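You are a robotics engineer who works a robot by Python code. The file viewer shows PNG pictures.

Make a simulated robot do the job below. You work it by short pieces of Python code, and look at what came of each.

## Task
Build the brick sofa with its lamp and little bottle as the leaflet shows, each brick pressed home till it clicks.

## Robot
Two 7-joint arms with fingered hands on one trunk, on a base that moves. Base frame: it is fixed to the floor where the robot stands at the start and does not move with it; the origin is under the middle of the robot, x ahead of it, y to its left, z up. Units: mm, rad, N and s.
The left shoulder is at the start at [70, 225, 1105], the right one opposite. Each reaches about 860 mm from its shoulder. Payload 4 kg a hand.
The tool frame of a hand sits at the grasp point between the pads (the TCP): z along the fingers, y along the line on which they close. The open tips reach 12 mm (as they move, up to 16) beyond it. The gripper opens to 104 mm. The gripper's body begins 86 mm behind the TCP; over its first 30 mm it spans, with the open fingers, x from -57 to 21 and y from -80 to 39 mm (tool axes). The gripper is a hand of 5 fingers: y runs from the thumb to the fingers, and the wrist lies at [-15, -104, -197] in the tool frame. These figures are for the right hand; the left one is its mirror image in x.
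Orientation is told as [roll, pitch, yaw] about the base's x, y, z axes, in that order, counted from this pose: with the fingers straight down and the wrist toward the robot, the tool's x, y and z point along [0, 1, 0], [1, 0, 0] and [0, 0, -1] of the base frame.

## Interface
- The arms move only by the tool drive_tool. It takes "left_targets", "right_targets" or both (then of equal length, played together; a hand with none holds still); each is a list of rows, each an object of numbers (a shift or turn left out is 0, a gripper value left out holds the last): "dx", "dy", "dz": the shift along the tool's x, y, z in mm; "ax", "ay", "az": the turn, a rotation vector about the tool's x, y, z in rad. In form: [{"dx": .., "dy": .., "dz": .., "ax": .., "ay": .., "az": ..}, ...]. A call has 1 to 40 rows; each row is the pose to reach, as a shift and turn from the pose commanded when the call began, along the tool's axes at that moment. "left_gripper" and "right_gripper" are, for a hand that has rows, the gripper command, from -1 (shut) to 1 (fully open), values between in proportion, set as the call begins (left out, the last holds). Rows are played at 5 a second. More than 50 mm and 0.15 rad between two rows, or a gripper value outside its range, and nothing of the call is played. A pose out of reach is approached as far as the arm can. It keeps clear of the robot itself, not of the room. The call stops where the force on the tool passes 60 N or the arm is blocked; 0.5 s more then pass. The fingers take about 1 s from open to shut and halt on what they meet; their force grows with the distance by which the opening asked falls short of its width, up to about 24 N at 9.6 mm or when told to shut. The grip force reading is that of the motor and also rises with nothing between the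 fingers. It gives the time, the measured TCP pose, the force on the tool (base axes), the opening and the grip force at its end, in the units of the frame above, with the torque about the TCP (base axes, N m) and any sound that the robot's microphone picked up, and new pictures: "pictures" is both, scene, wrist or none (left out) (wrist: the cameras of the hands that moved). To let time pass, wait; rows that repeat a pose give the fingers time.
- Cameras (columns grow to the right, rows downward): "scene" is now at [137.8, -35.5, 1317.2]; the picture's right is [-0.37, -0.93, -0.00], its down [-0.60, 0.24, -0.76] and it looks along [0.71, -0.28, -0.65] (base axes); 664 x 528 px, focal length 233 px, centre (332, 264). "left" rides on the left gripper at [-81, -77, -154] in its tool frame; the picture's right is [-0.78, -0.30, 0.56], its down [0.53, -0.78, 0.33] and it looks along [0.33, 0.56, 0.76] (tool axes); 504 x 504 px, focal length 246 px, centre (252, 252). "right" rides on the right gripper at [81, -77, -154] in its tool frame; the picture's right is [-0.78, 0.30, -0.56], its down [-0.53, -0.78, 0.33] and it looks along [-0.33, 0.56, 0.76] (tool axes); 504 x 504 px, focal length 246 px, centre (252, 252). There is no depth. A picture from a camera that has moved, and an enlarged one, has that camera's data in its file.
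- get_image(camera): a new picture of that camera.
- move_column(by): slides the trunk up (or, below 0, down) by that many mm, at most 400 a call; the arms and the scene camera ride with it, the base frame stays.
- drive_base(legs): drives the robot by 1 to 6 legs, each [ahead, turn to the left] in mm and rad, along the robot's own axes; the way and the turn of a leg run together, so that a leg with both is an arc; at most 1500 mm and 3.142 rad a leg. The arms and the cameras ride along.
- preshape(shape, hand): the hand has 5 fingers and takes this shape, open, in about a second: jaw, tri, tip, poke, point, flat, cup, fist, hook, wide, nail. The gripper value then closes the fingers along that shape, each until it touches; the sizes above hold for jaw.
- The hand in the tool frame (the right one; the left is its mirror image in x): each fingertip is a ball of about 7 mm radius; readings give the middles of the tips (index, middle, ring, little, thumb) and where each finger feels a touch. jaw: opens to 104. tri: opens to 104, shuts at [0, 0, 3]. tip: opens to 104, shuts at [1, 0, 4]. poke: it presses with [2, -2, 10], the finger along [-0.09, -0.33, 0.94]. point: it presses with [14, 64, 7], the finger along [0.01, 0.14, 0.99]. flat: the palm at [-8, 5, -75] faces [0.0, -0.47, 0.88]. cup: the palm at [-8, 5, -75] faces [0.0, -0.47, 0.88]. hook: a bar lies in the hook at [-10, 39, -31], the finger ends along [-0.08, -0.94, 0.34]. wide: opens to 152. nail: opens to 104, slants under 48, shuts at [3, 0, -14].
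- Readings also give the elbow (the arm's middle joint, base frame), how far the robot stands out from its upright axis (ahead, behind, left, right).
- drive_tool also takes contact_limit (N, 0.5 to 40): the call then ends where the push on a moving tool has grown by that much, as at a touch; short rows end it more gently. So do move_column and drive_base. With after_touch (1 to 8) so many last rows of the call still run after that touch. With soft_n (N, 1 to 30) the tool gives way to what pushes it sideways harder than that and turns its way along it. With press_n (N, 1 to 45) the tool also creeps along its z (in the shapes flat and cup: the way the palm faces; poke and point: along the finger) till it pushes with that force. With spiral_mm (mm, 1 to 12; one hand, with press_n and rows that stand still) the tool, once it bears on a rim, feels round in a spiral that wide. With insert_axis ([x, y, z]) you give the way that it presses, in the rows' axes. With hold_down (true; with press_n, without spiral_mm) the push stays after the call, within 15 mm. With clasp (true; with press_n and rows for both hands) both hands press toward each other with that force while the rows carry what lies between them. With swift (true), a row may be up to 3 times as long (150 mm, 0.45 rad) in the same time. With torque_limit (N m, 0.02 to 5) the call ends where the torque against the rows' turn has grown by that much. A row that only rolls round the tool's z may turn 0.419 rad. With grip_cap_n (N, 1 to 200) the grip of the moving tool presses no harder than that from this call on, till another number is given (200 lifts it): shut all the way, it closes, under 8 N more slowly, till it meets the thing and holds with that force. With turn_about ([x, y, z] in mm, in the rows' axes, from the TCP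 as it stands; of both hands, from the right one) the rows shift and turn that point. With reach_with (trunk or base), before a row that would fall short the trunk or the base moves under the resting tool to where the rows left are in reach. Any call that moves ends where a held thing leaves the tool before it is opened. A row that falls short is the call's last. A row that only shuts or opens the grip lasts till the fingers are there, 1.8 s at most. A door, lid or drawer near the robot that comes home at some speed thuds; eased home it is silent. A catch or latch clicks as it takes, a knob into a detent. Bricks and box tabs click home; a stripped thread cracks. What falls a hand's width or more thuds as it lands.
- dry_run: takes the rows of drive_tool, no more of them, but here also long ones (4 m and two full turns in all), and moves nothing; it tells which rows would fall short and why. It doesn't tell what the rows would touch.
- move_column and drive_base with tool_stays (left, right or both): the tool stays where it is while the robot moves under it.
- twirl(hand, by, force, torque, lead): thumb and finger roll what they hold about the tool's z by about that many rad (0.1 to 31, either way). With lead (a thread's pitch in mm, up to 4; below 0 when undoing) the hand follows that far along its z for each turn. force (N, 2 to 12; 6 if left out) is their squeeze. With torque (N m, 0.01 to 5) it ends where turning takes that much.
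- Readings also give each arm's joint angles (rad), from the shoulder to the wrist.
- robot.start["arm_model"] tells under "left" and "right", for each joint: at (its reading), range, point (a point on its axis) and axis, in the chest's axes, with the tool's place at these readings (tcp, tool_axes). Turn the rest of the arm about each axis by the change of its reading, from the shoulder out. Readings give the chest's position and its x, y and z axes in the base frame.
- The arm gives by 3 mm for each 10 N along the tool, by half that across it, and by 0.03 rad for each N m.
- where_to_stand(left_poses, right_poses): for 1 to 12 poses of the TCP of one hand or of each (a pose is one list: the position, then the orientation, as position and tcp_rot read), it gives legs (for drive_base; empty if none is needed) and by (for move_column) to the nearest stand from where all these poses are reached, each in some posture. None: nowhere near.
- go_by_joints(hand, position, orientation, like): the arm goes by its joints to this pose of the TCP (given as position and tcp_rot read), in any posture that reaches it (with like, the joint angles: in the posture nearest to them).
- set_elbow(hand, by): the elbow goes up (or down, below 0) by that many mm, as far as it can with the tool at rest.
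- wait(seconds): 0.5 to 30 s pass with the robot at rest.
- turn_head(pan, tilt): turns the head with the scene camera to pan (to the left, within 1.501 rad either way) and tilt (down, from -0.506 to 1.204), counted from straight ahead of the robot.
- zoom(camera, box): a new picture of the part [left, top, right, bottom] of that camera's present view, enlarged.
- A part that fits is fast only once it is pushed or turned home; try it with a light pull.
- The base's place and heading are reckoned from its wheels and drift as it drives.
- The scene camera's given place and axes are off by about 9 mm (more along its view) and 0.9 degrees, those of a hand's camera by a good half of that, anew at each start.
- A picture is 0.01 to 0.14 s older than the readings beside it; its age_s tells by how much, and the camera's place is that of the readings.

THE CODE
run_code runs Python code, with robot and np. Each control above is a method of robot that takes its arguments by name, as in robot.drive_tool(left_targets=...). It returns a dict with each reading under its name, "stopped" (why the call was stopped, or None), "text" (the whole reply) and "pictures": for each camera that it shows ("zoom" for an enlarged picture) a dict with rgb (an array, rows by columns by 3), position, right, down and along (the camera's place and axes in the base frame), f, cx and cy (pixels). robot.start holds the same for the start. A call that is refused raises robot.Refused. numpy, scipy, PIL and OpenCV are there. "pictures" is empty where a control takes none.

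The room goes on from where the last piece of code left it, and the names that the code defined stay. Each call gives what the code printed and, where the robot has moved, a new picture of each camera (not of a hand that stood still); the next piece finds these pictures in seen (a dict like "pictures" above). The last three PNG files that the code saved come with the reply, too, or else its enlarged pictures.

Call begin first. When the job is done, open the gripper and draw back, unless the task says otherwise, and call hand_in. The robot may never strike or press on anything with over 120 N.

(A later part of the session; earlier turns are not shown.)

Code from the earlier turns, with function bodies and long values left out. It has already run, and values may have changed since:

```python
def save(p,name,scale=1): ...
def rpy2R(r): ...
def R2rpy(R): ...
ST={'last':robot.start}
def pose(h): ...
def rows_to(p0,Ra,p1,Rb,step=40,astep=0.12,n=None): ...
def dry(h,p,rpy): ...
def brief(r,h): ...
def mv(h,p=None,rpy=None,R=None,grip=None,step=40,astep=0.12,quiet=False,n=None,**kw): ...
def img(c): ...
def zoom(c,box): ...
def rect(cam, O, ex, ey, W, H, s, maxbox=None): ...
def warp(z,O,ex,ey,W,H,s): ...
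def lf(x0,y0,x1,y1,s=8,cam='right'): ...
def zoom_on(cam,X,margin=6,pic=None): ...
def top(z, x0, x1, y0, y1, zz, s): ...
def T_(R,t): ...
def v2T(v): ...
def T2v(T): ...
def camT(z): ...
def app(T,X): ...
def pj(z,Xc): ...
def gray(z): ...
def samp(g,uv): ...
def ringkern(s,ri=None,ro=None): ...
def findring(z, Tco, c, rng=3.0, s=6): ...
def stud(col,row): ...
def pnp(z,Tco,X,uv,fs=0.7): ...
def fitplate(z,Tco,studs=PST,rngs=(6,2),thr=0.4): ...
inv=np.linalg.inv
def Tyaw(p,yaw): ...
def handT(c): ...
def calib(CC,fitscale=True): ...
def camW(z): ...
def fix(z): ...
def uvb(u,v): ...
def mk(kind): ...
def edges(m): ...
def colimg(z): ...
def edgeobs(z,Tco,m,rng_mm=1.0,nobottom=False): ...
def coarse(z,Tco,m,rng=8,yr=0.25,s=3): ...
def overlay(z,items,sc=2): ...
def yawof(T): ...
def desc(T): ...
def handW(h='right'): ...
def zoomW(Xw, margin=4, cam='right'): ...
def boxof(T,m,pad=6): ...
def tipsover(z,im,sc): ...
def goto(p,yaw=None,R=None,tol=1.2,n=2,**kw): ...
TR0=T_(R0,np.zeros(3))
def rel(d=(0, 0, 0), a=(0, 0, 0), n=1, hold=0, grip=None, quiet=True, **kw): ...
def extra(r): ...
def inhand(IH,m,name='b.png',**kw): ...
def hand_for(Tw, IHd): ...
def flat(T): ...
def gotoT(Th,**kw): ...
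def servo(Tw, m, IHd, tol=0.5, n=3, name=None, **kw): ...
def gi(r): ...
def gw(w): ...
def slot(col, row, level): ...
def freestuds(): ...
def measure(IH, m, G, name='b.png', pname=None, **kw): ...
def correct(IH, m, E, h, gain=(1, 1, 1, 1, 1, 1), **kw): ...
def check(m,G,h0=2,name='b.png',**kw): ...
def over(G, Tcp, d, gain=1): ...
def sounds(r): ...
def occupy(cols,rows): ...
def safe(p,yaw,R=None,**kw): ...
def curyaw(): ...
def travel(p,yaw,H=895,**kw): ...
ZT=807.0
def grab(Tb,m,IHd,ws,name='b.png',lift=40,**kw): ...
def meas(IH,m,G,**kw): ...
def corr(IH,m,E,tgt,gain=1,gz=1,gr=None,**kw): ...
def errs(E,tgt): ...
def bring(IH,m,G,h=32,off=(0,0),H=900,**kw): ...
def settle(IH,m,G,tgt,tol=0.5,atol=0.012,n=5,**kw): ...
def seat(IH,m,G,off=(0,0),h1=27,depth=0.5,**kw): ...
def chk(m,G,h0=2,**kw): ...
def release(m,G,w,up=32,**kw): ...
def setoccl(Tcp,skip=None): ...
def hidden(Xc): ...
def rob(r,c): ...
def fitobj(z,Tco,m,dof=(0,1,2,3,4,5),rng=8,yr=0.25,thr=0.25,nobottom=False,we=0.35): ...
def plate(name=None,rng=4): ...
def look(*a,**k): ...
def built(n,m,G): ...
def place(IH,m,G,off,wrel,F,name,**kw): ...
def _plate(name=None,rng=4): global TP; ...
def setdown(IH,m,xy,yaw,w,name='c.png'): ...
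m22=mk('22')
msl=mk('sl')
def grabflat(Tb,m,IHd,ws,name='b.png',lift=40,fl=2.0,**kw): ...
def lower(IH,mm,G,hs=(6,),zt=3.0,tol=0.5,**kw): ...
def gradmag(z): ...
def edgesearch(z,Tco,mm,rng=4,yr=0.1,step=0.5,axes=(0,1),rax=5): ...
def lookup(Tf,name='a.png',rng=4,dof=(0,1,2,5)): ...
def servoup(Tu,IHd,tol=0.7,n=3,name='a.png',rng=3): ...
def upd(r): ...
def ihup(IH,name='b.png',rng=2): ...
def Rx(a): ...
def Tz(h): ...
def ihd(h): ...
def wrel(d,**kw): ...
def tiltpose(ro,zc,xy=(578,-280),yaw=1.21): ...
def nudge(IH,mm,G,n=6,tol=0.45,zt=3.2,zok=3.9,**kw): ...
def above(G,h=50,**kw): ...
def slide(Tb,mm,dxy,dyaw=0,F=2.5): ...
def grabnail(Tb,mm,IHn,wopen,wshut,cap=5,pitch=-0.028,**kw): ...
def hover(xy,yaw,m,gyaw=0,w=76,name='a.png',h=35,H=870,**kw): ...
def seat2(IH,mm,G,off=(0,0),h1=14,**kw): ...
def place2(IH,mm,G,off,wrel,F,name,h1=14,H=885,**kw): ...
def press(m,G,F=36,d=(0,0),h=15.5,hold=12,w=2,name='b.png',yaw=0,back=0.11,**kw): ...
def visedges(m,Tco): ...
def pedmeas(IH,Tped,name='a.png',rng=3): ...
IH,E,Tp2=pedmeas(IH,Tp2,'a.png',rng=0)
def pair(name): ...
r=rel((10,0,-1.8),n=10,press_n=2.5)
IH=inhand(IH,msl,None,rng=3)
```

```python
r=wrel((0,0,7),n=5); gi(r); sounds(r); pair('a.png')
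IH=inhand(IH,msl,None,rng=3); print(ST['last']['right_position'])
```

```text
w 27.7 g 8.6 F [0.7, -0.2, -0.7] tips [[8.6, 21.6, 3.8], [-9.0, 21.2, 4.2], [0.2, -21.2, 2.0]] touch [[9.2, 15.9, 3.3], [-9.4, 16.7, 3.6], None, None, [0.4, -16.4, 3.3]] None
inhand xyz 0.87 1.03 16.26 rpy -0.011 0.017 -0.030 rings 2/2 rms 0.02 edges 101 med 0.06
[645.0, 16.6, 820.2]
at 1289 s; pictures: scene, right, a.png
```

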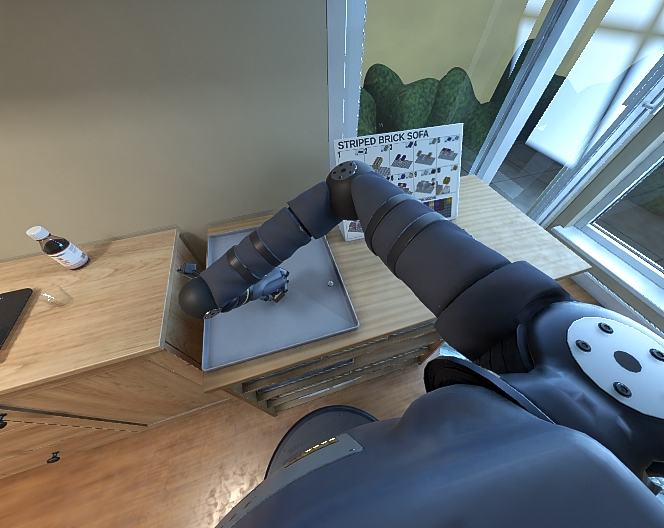

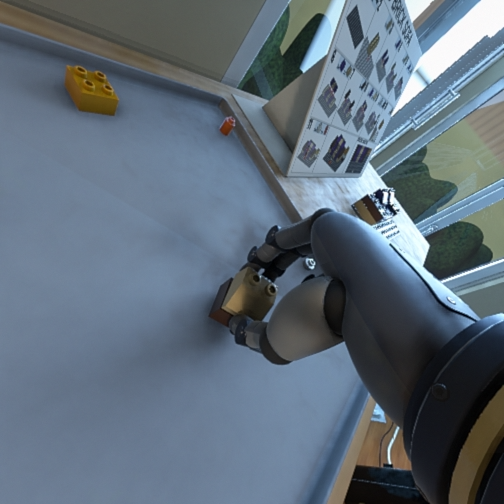

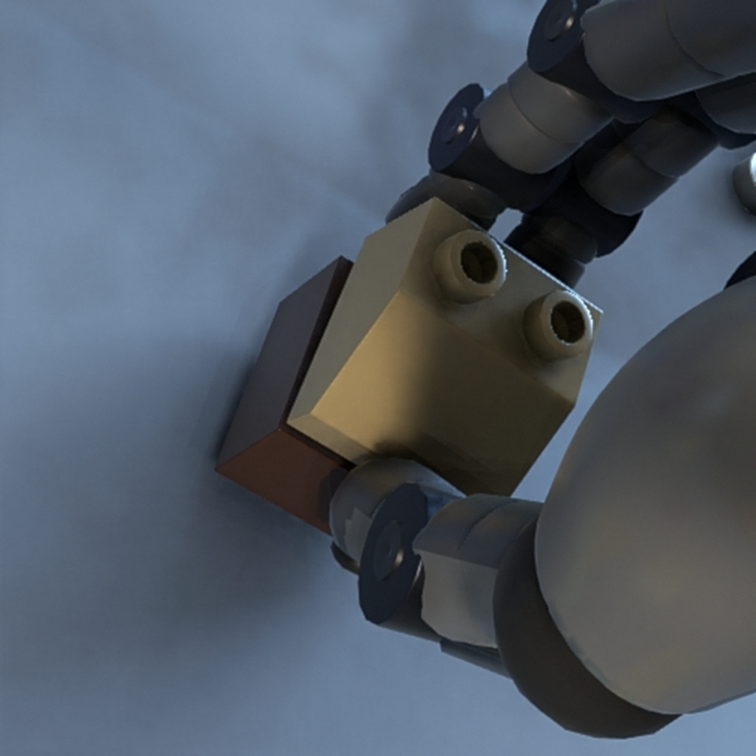

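```python
p0,_=pose('right')
for yw in (-0.2,0.6,1.45):
    safe(np.array([650,20,p0[2]+1]),None,R=rpy2R([0,-0.186,yw]))
IH=inhand(IH,msl,None,rng=3); pair('a.png')
r=wrel((0,0,-9),n=14,contact_limit=1.5); gi(r); sounds(r)
print(ST['last']['right_position'],ST['last']['right_joint angles'])
```

```text
inhand xyz 0.25 1.61 16.25 rpy -0.005 0.012 -0.053 rings 2/2 rms 0.10 edges 97 med 0.05
right p [649.5, 18.1, 815.0] rpy [-0.001, -0.186, 1.446] F [-0.2, 0.0, 0.9] w 28.6 g 9.8 stop stopped in row 14 (right hand): the force on the tool changed by as much as was asked; the commanded pose now lies on the row's line, as far along as the tool got {}
w 28.6 g 9.8 F [-0.2, 0.0, 0.9] tips [[8.0, 22.2, 4.5], [-8.2, 21.3, 4.7], [0.3, -20.5, 1.3]] touch [[7.6, 16.5, 5.0], [-8.1, 16.9, 3.7], None, None, [-0.3, -15.0, 3.1]] stopped in row 14 (right hand): the force on the tool changed by as much as was asked; the commanded pose now lies on the row's line, as far along as the tool got
[649.5, 18.1, 815.0] [1.873, 0.56, -2.482, 1.843, 0.353, 0.126, 1.199]
at 1298 s; pictures: scene, right, a.png
```

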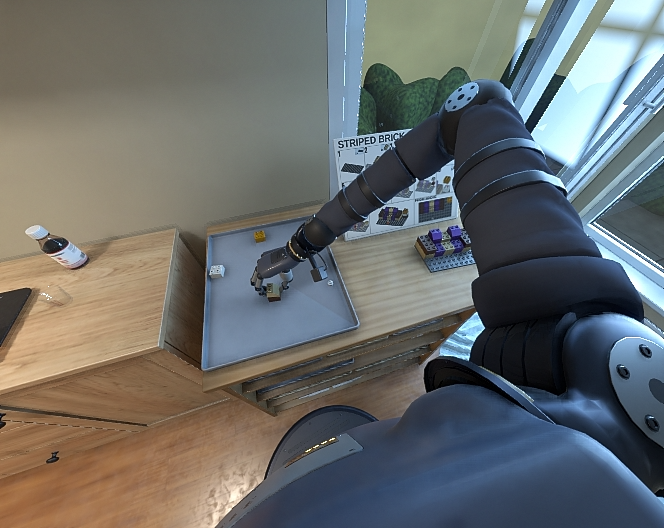

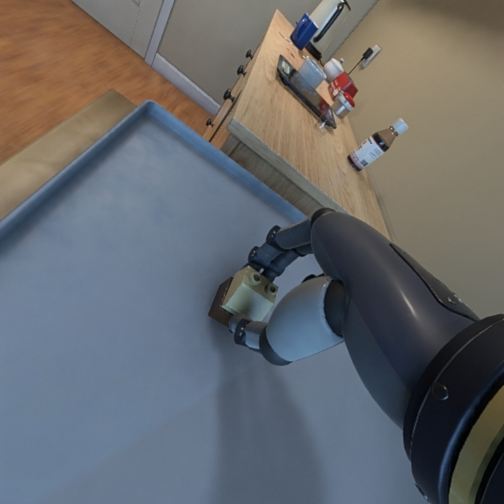

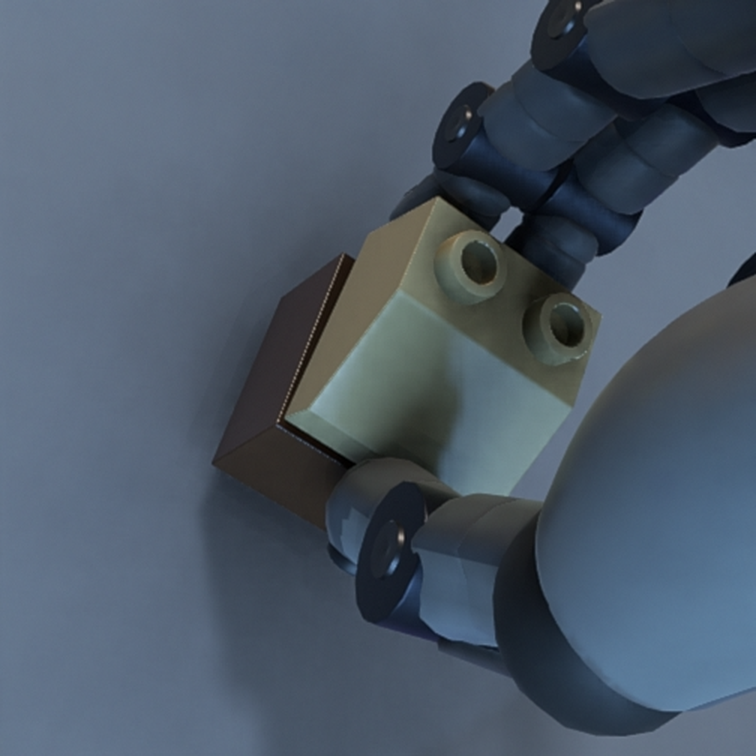

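```python
r=rel(hold=3,press_n=2.5); gi(r); sounds(r)
r=rel((13.2,0,-0.2),(0,-0.17,0),n=14,press_n=2.5); gi(r); sounds(r); pair('a.png')
IH=inhand(IH,msl,None,rng=3); print(ST['last']['right_position'],ST['last']['right_tcp_rot'],ST['last']['right_joint angles'])
z=zoom_on('scene',[handW()[:3,3]+d for d in ([40,40,20],[-40,-40,-40])],15); save(z,'b.png',1.3)
```

```text
w 28.4 g 9.1 F [0.6, 0.2, 2.8] tips [[8.0, 22.2, 4.5], [-8.2, 21.3, 4.7], [0.3, -20.5, 1.3]] touch [[9.1, 17.4, 3.7], [-7.5, 15.5, 4.0], None, None, [-0.1, -14.5, 2.7]] None
w 27.5 g 7.7 F [0.2, -1.2, 2.7] tips [[8.2, 21.1, 3.8], [-8.7, 20.0, 4.2], [-0.6, -21.1, 2.6]] touch [[9.2, 15.3, 3.3], [-9.0, 15.3, 4.0], None, None, [0.3, -16.0, 3.2]] None
inhand xyz 1.22 1.41 16.68 rpy -0.013 0.049 -0.048 rings 1/2 rms 0.02 edges 100 med 0.05
[651.7, 33.5, 814.3] [-0.003, -0.355, 1.448] [1.672, 0.7, -2.272, 1.82, 0.309, 0.15, 1.077]
at 1303 s; pictures: scene, right, a.png, b.png
```

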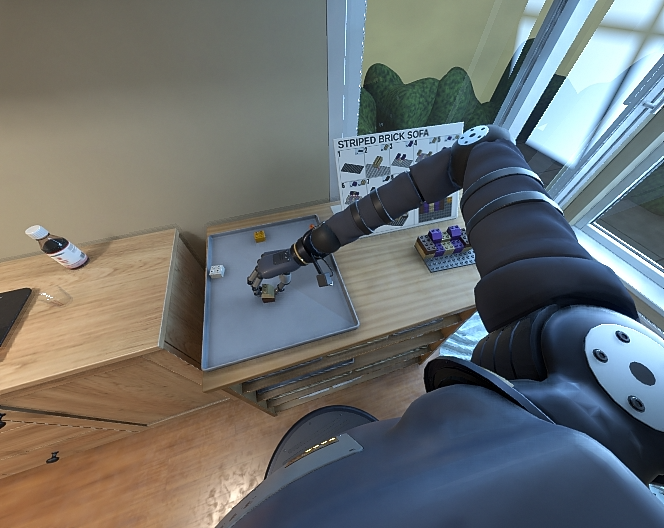

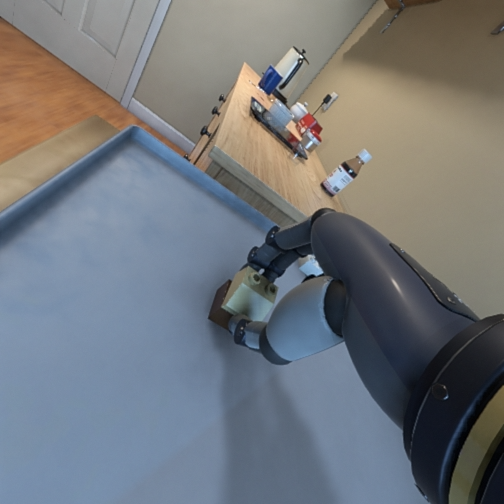

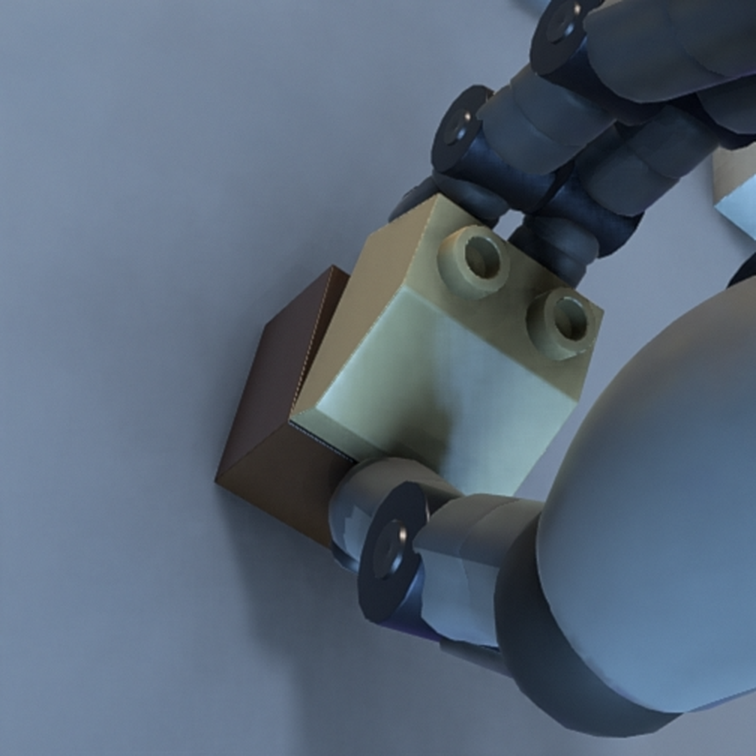

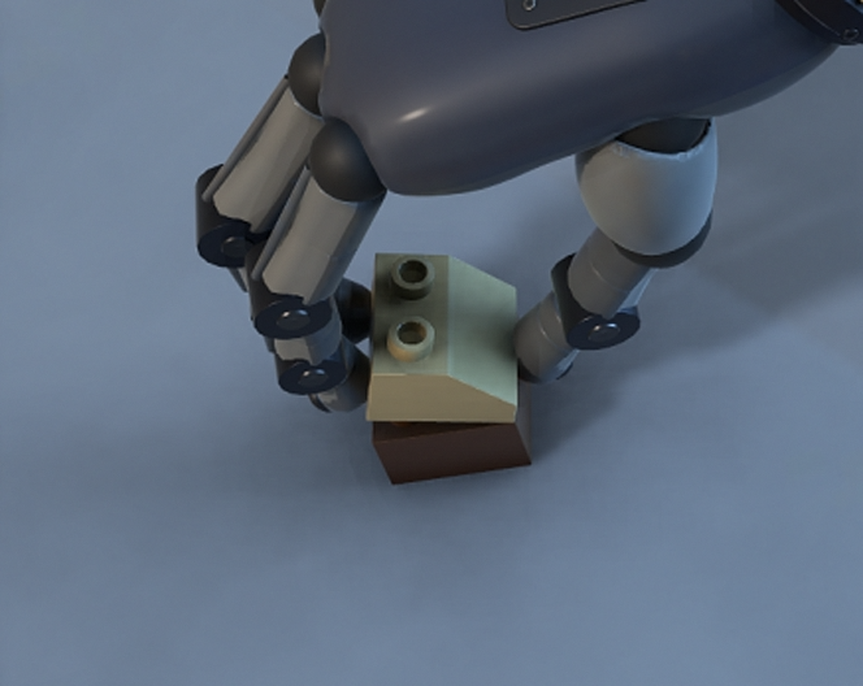

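```python
r=wrel((0,0,7),n=7); gi(r); sounds(r); pair('a.png')
IH=inhand(IH,msl,None,rng=3); print(ST['last']['right_position'])
z=zoom_on('scene',[handW()[:3,3]+d for d in ([40,40,20],[-40,-40,-40])],15); save(z,'b.png',1.3)
```

```text
w 28.0 g 8.5 F [0.3, 0.1, 0.4] tips [[8.2, 21.1, 3.8], [-8.7, 20.0, 4.2], [-0.6, -21.1, 2.6]] touch [[9.1, 16.2, 3.7], [-9.6, 14.7, 4.1], None, None, [0.7, -16.6, 2.4]] None
inhand xyz 0.76 1.49 16.58 rpy -0.011 0.032 -0.041 rings 1/2 rms 0.03 edges 97 med 0.05
[650.3, 33.5, 820.0]
at 1305 s; pictures: scene, right, a.png, b.png
```

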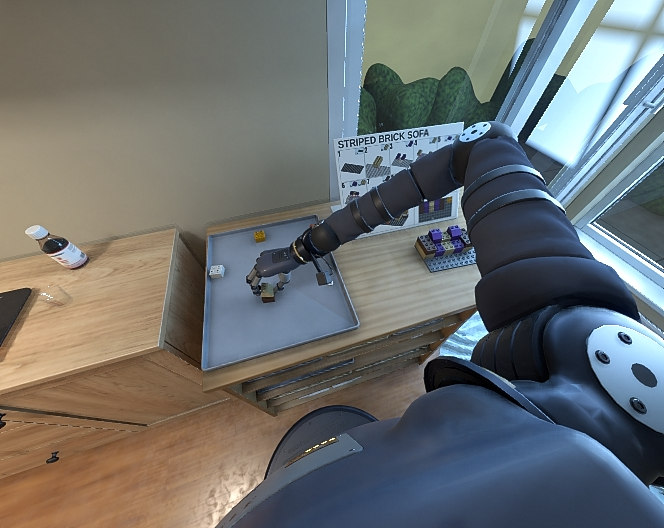

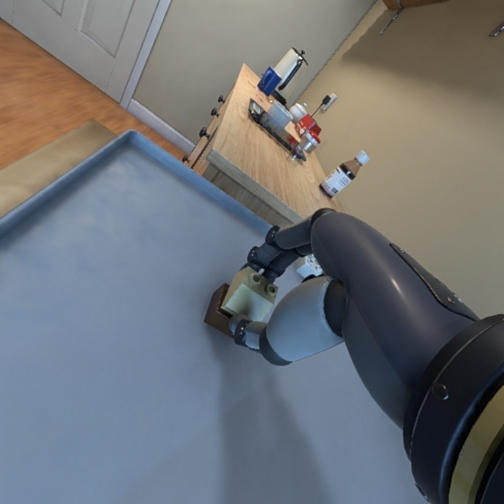

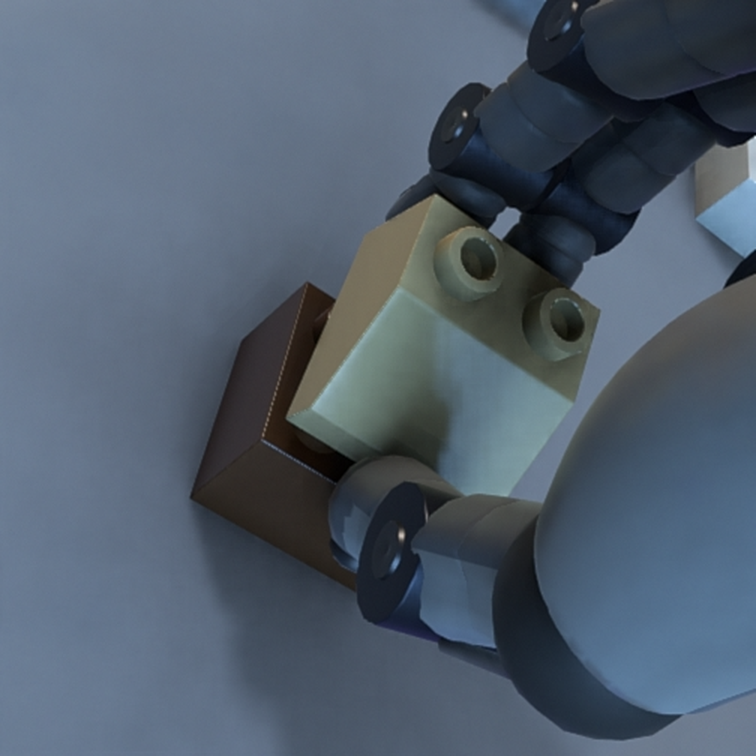

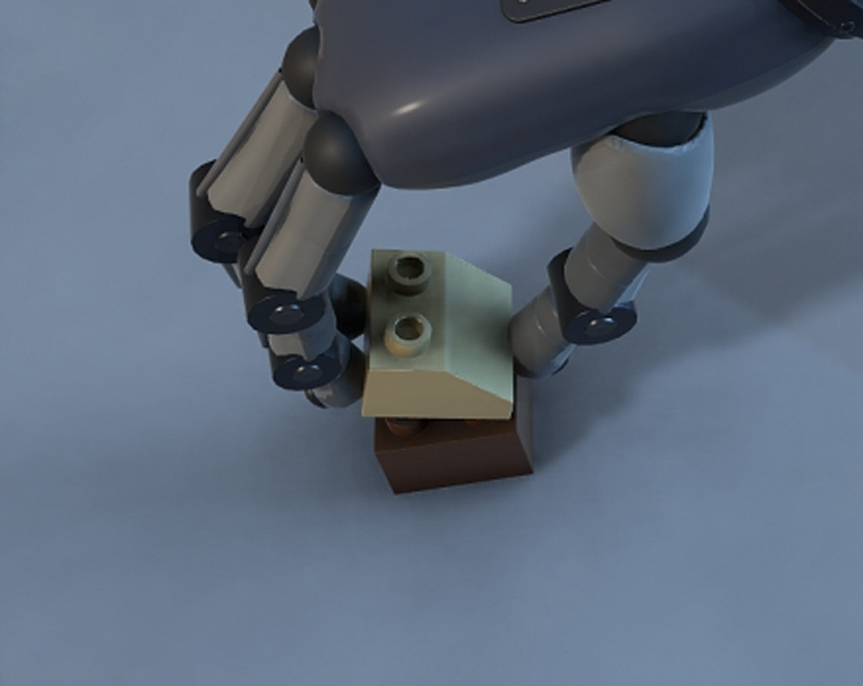

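```python
r=wrel((0,0,25),n=3)
safe(np.array([660,20,850.]),None,R=rpy2R([0,-0.186,1.45])); print(ST['last']['right_joint angles'])
safe(np.array([670,0,850.]),None,R=rpy2R([0,-0.03,0.6])); print(ST['last']['right_joint angles'])
safe(np.array([680,-40,850.]),None,R=rpy2R([0,-0.03,0.0])); print(ST['last']['right_joint angles'],ST['last']['right_elbow'])
IH=inhand(IH,msl,'a.png',rng=3)
Tb2=flat(look(Tyaw([652,33,ZT],1.42),m22,name='b.png',rng=12)[0])
```

```text
[1.99, 0.525, -2.536, 1.838, 0.372, 0.195, 1.269]
[1.871, 0.602, -2.239, 2.073, 0.735, -0.77, 1.487]
[1.81, 0.578, -2.155, 2.1, 0.799, -1.232, 1.929] [570.4, -329.5, 1190.9]
inhand xyz 1.10 0.91 16.05 rpy 0.008 0.028 -0.040 rings 2/2 rms 0.07 edges 89 med 0.09
look xyz 651.35 35.59 807.36 rpy -0.003 -0.007 1.406 rings 4/4 rms 0.03 edges 83 med 0.07
at 1311 s; pictures: scene, right, a.png, b.png
```

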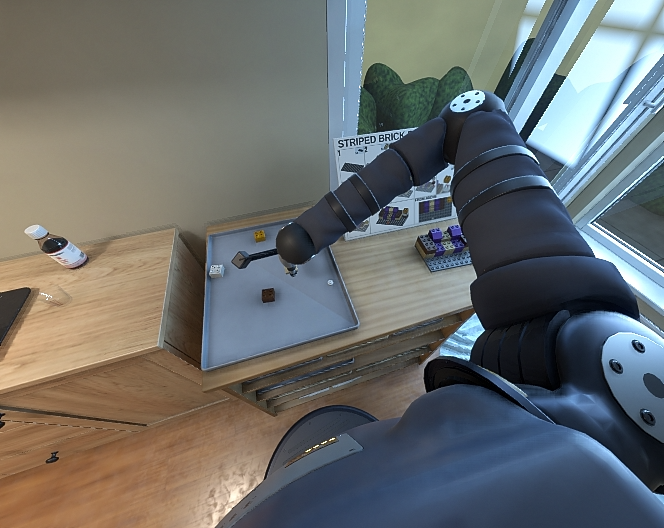

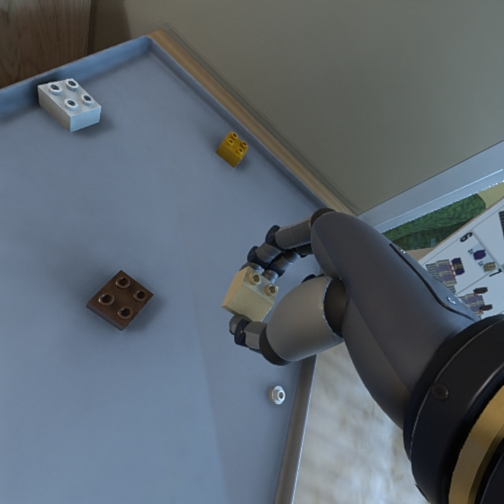

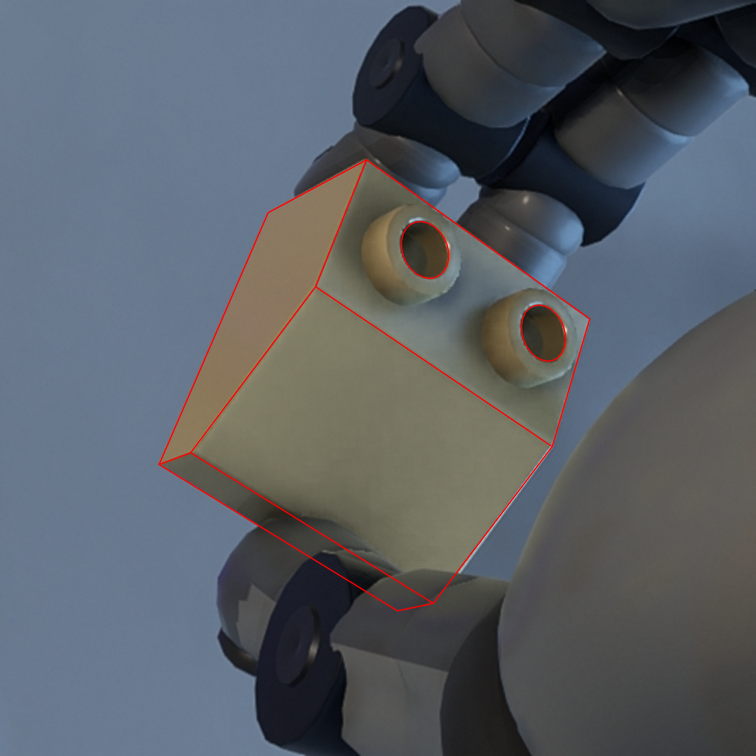

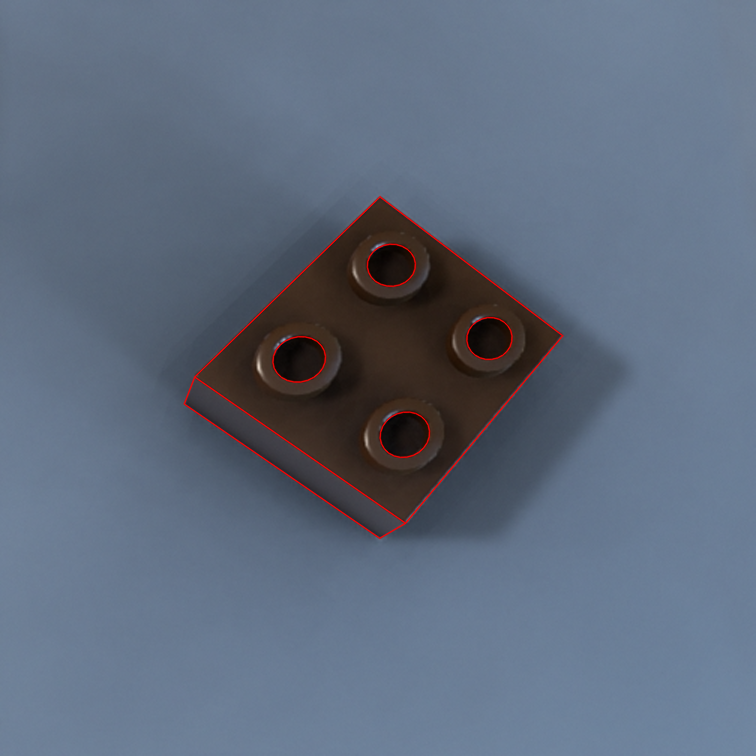

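```python
r=upd(robot.set_elbow(hand='right',by=-140)); print(r['right_joint angles'],r['right_elbow'],r['right_position'])
G=slot(5.5,1.5,57.6)
IH=bring(IH,msl,G,h=34,H=905)
print(ST['last']['right_joint angles'],ST['last']['right_elbow'])
IH,E,ok=settle(IH,msl,G,[0,0,27],tol=0.6,atol=0.012)
IH,E,ok=settle(IH,msl,G,[0,0,21.5],tol=0.3,atol=0.01,n=6)
```

```text
[1.267, 0.703, -1.539, 2.094, 0.614, -1.539, 1.564] [545.6, -365.5, 1057.9] [681.2, -40.7, 850.6]
err(bottom) xyz 0.90 -3.27 45.04 rpy -0.008 0.030 0.019 | IH xyz 1.14 0.97 16.06 rpy -0.009 0.032 -0.018 | rings 2/2 rms 0.05 edges 92 med 0.09 | plate 40 0.06
[1.201, 1.829, -1.517, 1.791, 1.368, -0.6, 0.356] [259.6, -540.1, 1159.1]
err(bottom) xyz -0.94 1.69 34.62 rpy -0.012 -0.005 -0.024 | IH xyz 1.02 1.57 16.03 rpy -0.016 0.024 -0.043 | rings 2/2 rms 0.04 edges 92 med 0.10 | plate 41 0.06
err(bottom) xyz 0.13 1.58 27.85 rpy -0.003 -0.007 -0.014 | IH xyz 0.98 1.60 16.09 rpy -0.016 0.025 -0.043 | rings 2/2 rms 0.04 edges 93 med 0.09 | plate 41 0.06
err(bottom) xyz 0.81 1.27 27.77 rpy 0.012 0.007 0.017 | IH xyz 1.06 1.28 16.29 rpy -0.002 0.032 -0.025 | rings 2/2 rms 0.04 edges 92 med 0.08 | plate 41 0.06
err(bottom) xyz -0.59 1.43 26.43 rpy 0.018 -0.010 0.003 | IH xyz 0.26 1.24 16.06 rpy 0.003 0.015 -0.030 | rings 2/2 rms 0.04 edges 90 med 0.07 | plate 41 0.07
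err(bottom) xyz -0.70 0.16 26.77 rpy -0.009 0.001 0.006 | IH xyz 0.32 1.46 16.16 rpy -0.001 0.021 -0.027 | rings 2/2 rms 0.05 edges 93 med 0.09 | plate 41 0.07
err(bottom) xyz -0.24 0.05 26.82 rpy -0.016 0.008 -0.010 | IH xyz 0.94 1.51 16.10 rpy -0.009 0.028 -0.043 | rings 2/2 rms 0.04 edges 92 med 0.08 | plate 41 0.06
err(bottom) xyz -0.53 -0.85 22.09 rpy 0.002 -0.007 0.013 | IH xyz 0.33 1.37 15.73 rpy -0.004 0.016 -0.019 | rings 2/2 rms 0.04 edges 86 med 0.09 | plate 41 0.06
err(bottom) xyz -0.28 0.75 22.01 rpy 0.010 -0.006 -0.021 | IH xyz 0.22 1.48 15.81 rpy 0.004 0.017 -0.044 | rings 2/2 rms 0.04 edges 94 med 0.09 | plate 41 0.06
err(bottom) xyz -0.35 0.43 21.96 rpy 0.002 0.011 0.008 | IH xyz 0.53 1.37 15.94 rpy 0.002 0.024 -0.033 | rings 2/2 rms 0.04 edges 91 med 0.10 | plate 41 0.06
err(bottom) xyz -0.08 0.25 22.73 rpy 0.001 0.001 0.009 | IH xyz 0.61 1.30 15.82 rpy 0.004 0.023 -0.031 | rings 2/2 rms 0.04 edges 92 med 0.09 | plate 41 0.06
at 1329 s; pictures: scene, right, b.png
```

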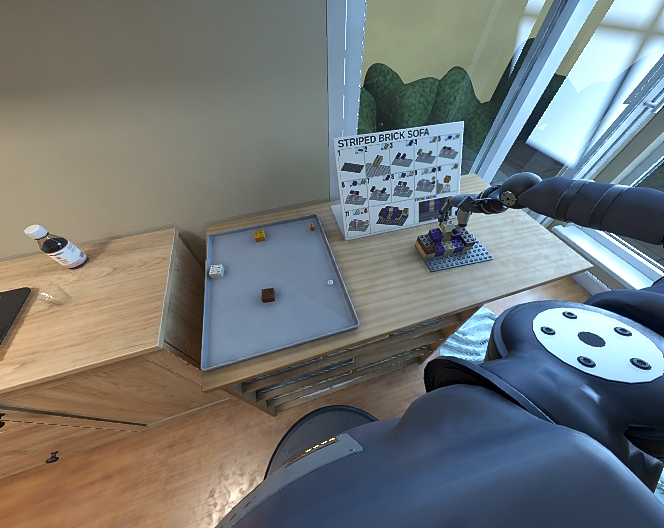

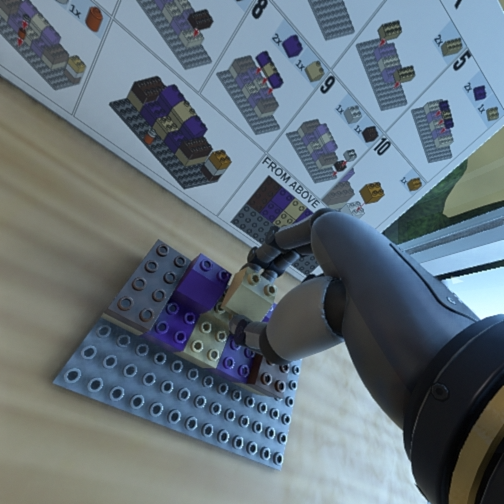

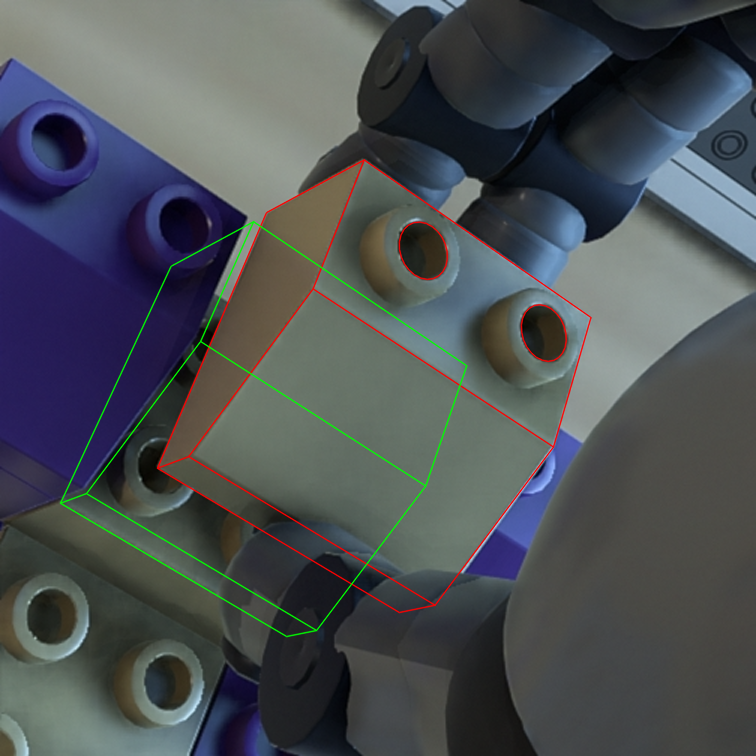

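```python
r=corr(IH,msl,E,[0,0,16],gain=0.3,gr=0.3,n=8,contact_limit=1.5); gi(r)
IH,E,Tcp=meas(IH,msl,G)
```

```text
w 27.6 g 6.0 F [0.0, 0.1, 0.1] tips [[8.4, 21.7, 4.0], [-8.4, 20.1, 3.8], [-0.1, -22.5, 2.9]] touch [[8.4, 15.7, 4.3], [-7.9, 14.2, 4.4], None, None, [0.2, -16.6, 3.2]] None
err(bottom) xyz 0.51 0.60 17.32 rpy 0.006 0.003 0.004 | IH xyz 0.58 1.24 15.88 rpy 0.008 0.025 -0.028 | rings 2/2 rms 0.05 edges 79 med 0.09 | plate 41 0.06
at 1332 s; pictures: scene, right, b.png
```

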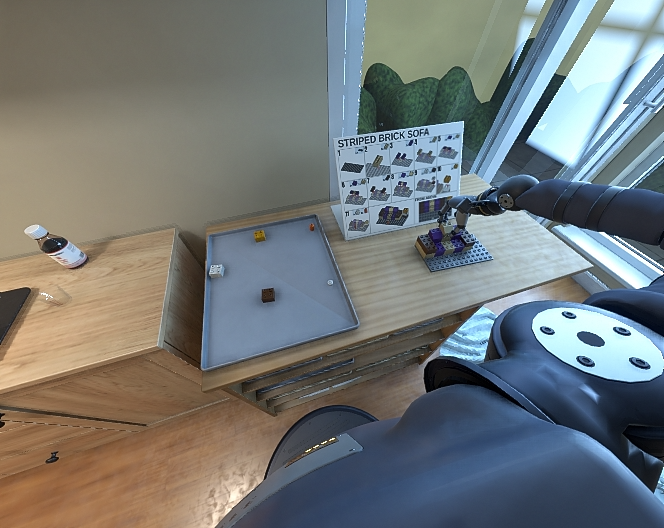

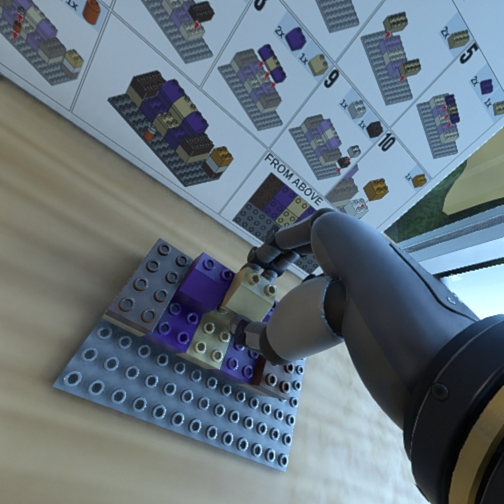

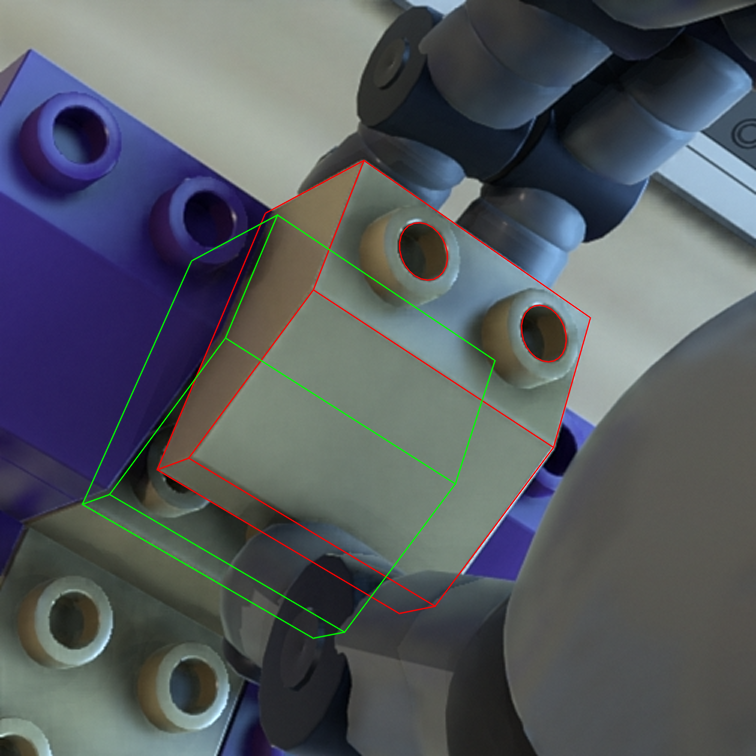

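```python
r=corr(IH,msl,E,[0,0,7],gain=0.6,gr=0.3,n=8,contact_limit=2); gi(r)
IH,E,ok=settle(IH,msl,G,[0,0,7],tol=0.5,atol=0.025,n=4)
r=corr(IH,msl,E,[0,0,3],gain=0.6,gr=0.3,n=4,contact_limit=3)
IH,E=nudge(IH,msl,G,zok=4.1); gi(ST['last'])
assert errs(E,[0,0,3.5])[0]<0.7 and E[2,3]<4.5, 'not seated'
r=rel((0,0,-0.7))
E,Tcp=release(msl,G,42,up=38,name='a.png')
```

```text
w 27.2 g 6.5 F [-0.8, -1.2, 0.9] tips [[8.9, 20.7, 4.7], [-7.9, 21.1, 2.9], [0.2, -21.5, 3.0]] touch [[9.1, 15.2, 4.4], [-8.2, 16.0, 3.6], None, None, [1.1, -15.6, 2.8]] None
err(bottom) xyz 0.03 -0.65 6.03 rpy -0.011 0.024 -0.012 | IH xyz 1.67 0.46 14.61 rpy -0.009 0.045 -0.044 | rings 2/2 rms 0.03 edges 69 med 0.09 | plate 41 0.06
err(bottom) xyz -0.63 -0.25 7.42 rpy -0.009 0.001 -0.003 | IH xyz 1.35 0.85 15.11 rpy -0.012 0.041 -0.043 | rings 2/2 rms 0.03 edges 73 med 0.08 | plate 41 0.07
err(bottom) xyz -0.47 -0.34 7.08 rpy 0.007 0.002 -0.004 | IH xyz 1.50 0.61 14.91 rpy -0.004 0.044 -0.041 | rings 2/2 rms 0.04 edges 71 med 0.09 | plate 41 0.06
err(bottom) xyz -0.08 -0.55 7.62 rpy 0.001 -0.003 0.000 | IH xyz 1.59 0.53 14.75 rpy -0.008 0.048 -0.044 | rings 2/2 rms 0.03 edges 66 med 0.08 | plate 41 0.06
err(bottom) xyz 0.61 -1.02 3.74 rpy -0.006 -0.006 -0.004 | IH xyz 1.92 0.26 14.15 rpy -0.015 0.044 -0.048 | rings 2/2 rms 0.02 edges 60 med 0.08 | plate 41 0.06
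[0.0, -0.9, -0.2]
err(bottom) xyz 0.11 -0.16 5.62 rpy -0.010 -0.007 -0.003 | IH xyz 1.31 1.04 15.15 rpy -0.020 0.043 -0.044 | rings 2/2 rms 0.03 edges 71 med 0.09 | plate 41 0.07
[0.7, 0.6, 1.0]
err(bottom) xyz 0.05 -0.13 4.02 rpy -0.021 -0.012 -0.012 | IH xyz 1.06 2.01 16.10 rpy -0.033 0.029 -0.051 | rings 2/2 rms 0.04 edges 76 med 0.09 | plate 41 0.08
w 28.4 g 8.2 F [-0.9, 0.0, 0.7] tips [[7.5, 21.3, 3.7], [-9.2, 19.4, 4.7], [1.0, -21.3, 2.9]] touch [[8.7, 16.5, 3.8], [-9.2, 15.6, 4.2], None, None, [0.1, -16.0, 3.7]] None
check xyz 0.16 -0.26 3.53 rpy -0.011 -0.006 -0.007 | rings 2/2 rms 0.04 edges 99 med 0.06 | plate 40 0.06
at 1346 s; pictures: scene, right, b.png, a.png
```

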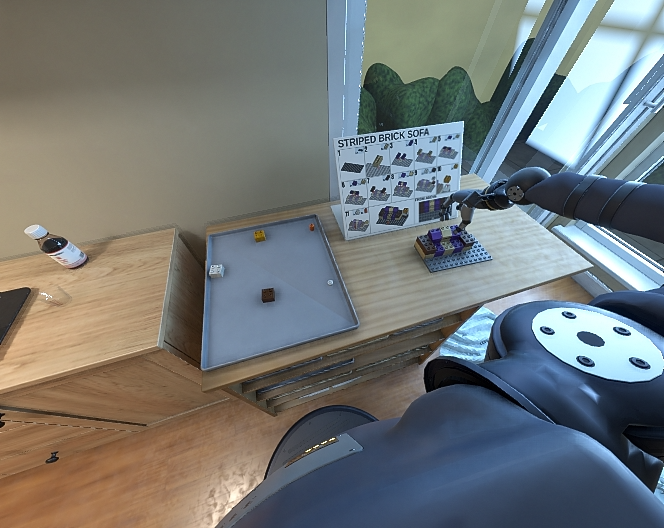

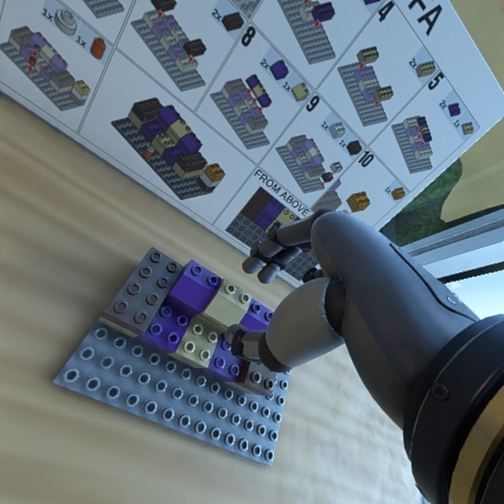

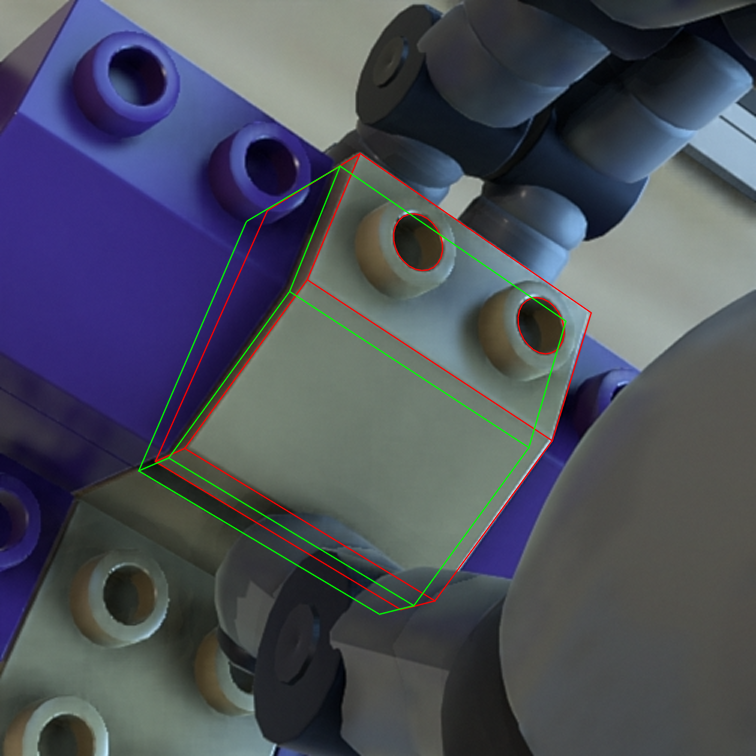

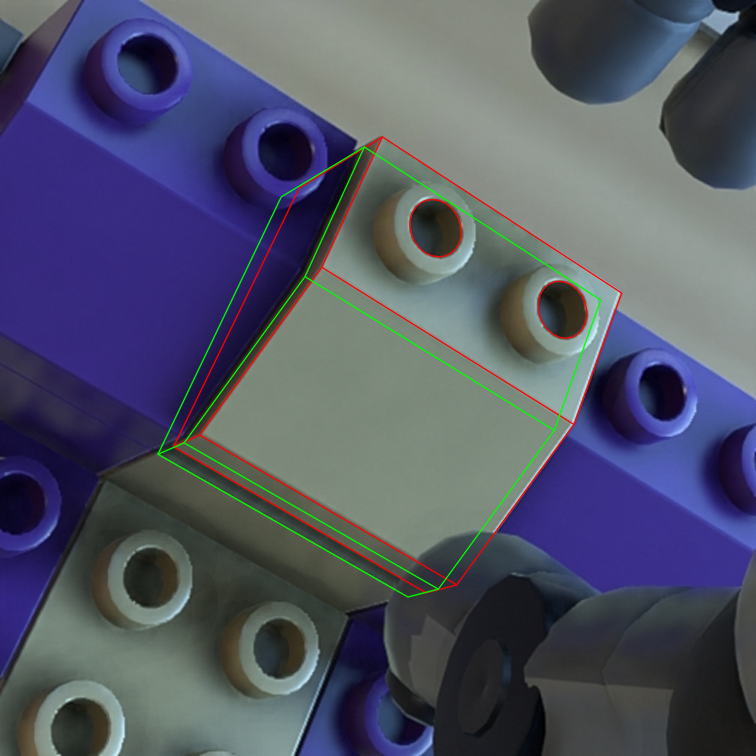

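```python
r=rel((0,0,6),grip=gw(2),hold=3)
ok=press(msl,G,F=24,d=(7,0))
if ok: built('tsl',msl,G)
```

```text
w 0.0 g 24.3 F [3.0, -2.2, 21.8] tips [[9.5, -2.4, 2.2], [-10.6, -1.1, 0.4], [1.2, 3.0, 0.3]] touch [[6.3, 0.2, 5.6], None, None, None, None] None
check xyz 0.35 -0.31 0.35 rpy -0.045 -0.014 0.001 | rings 2/2 rms 0.03 edges 76 med 0.04 | plate 40 0.06
NO CLICK xyz 622.36 -536.63 790.42 rpy 0.000 0.000 -0.099
at 1359 s; pictures: scene, right, b.png
```

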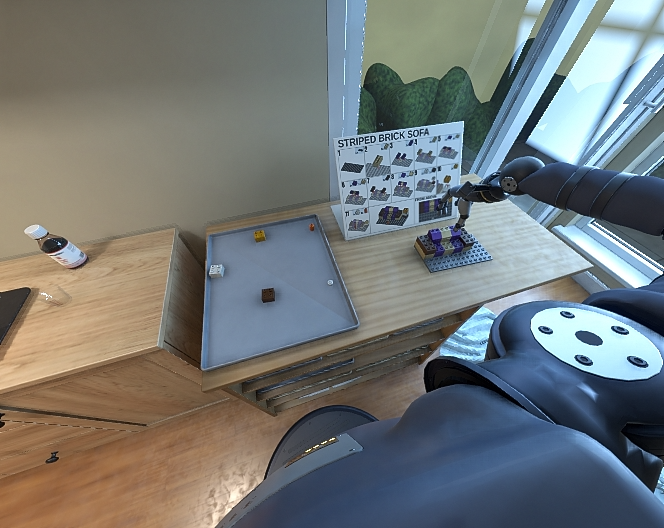

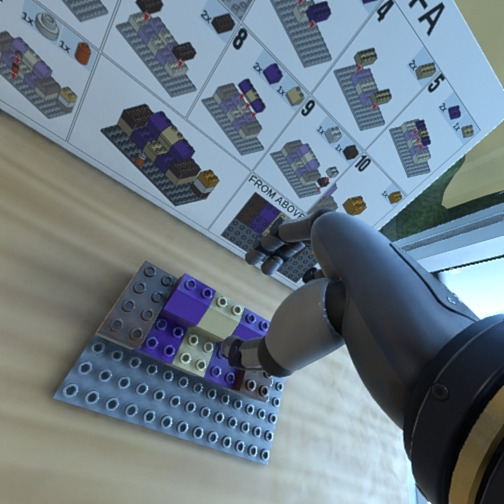

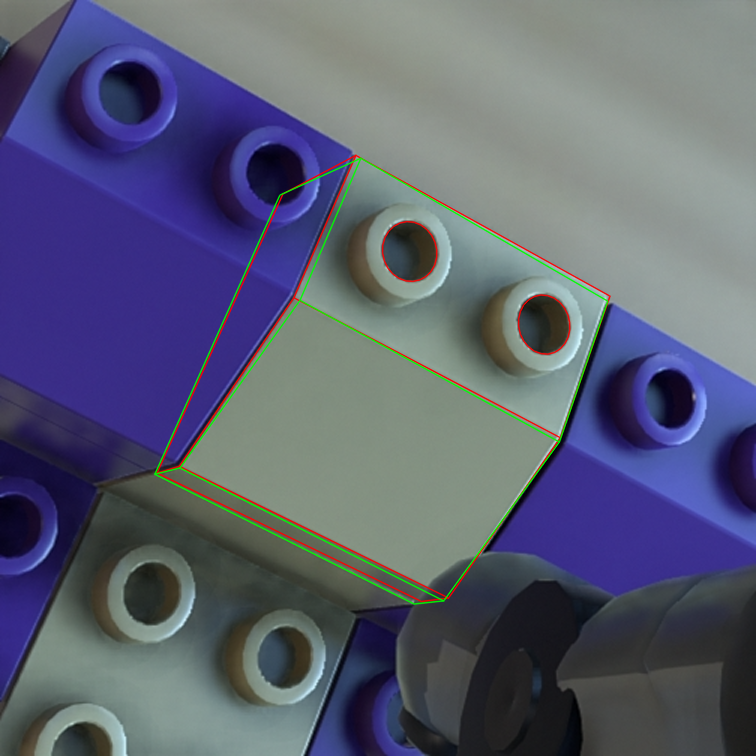

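```python
Gq=G@Tyaw([0,-1.0,0],0)@Rx(0.05)
r=rel((0,0,0),grip=gw(2),hold=4)
ok=press(msl,Gq,F=27,d=(6.5,0),h=13.5)
E,Tcp=chk(msl,G,0,name='a.png')
if ok: built('tsl',msl,G)
```

```text
w 0.0 g 24.2 F [3.5, -3.6, 26.8] tips [[10.4, -1.0, 1.9], [-9.0, -1.7, 1.1], [1.6, 2.4, -0.4]] touch [[7.6, 0.6, 6.4], None, None, None, None] None
check xyz 0.38 -0.64 0.22 rpy -0.095 -0.015 -0.003 | rings 2/2 rms 0.05 edges 74 med 0.06 | plate 40 0.07
NO CLICK xyz 621.50 -536.62 789.91 rpy 0.000 0.000 -0.099
check xyz 0.38 -0.51 0.15 rpy -0.045 -0.016 -0.004 | rings 2/2 rms 0.04 edges 73 med 0.05 | plate 40 0.05
at 1373 s; pictures: scene, right, b.png, a.png
```

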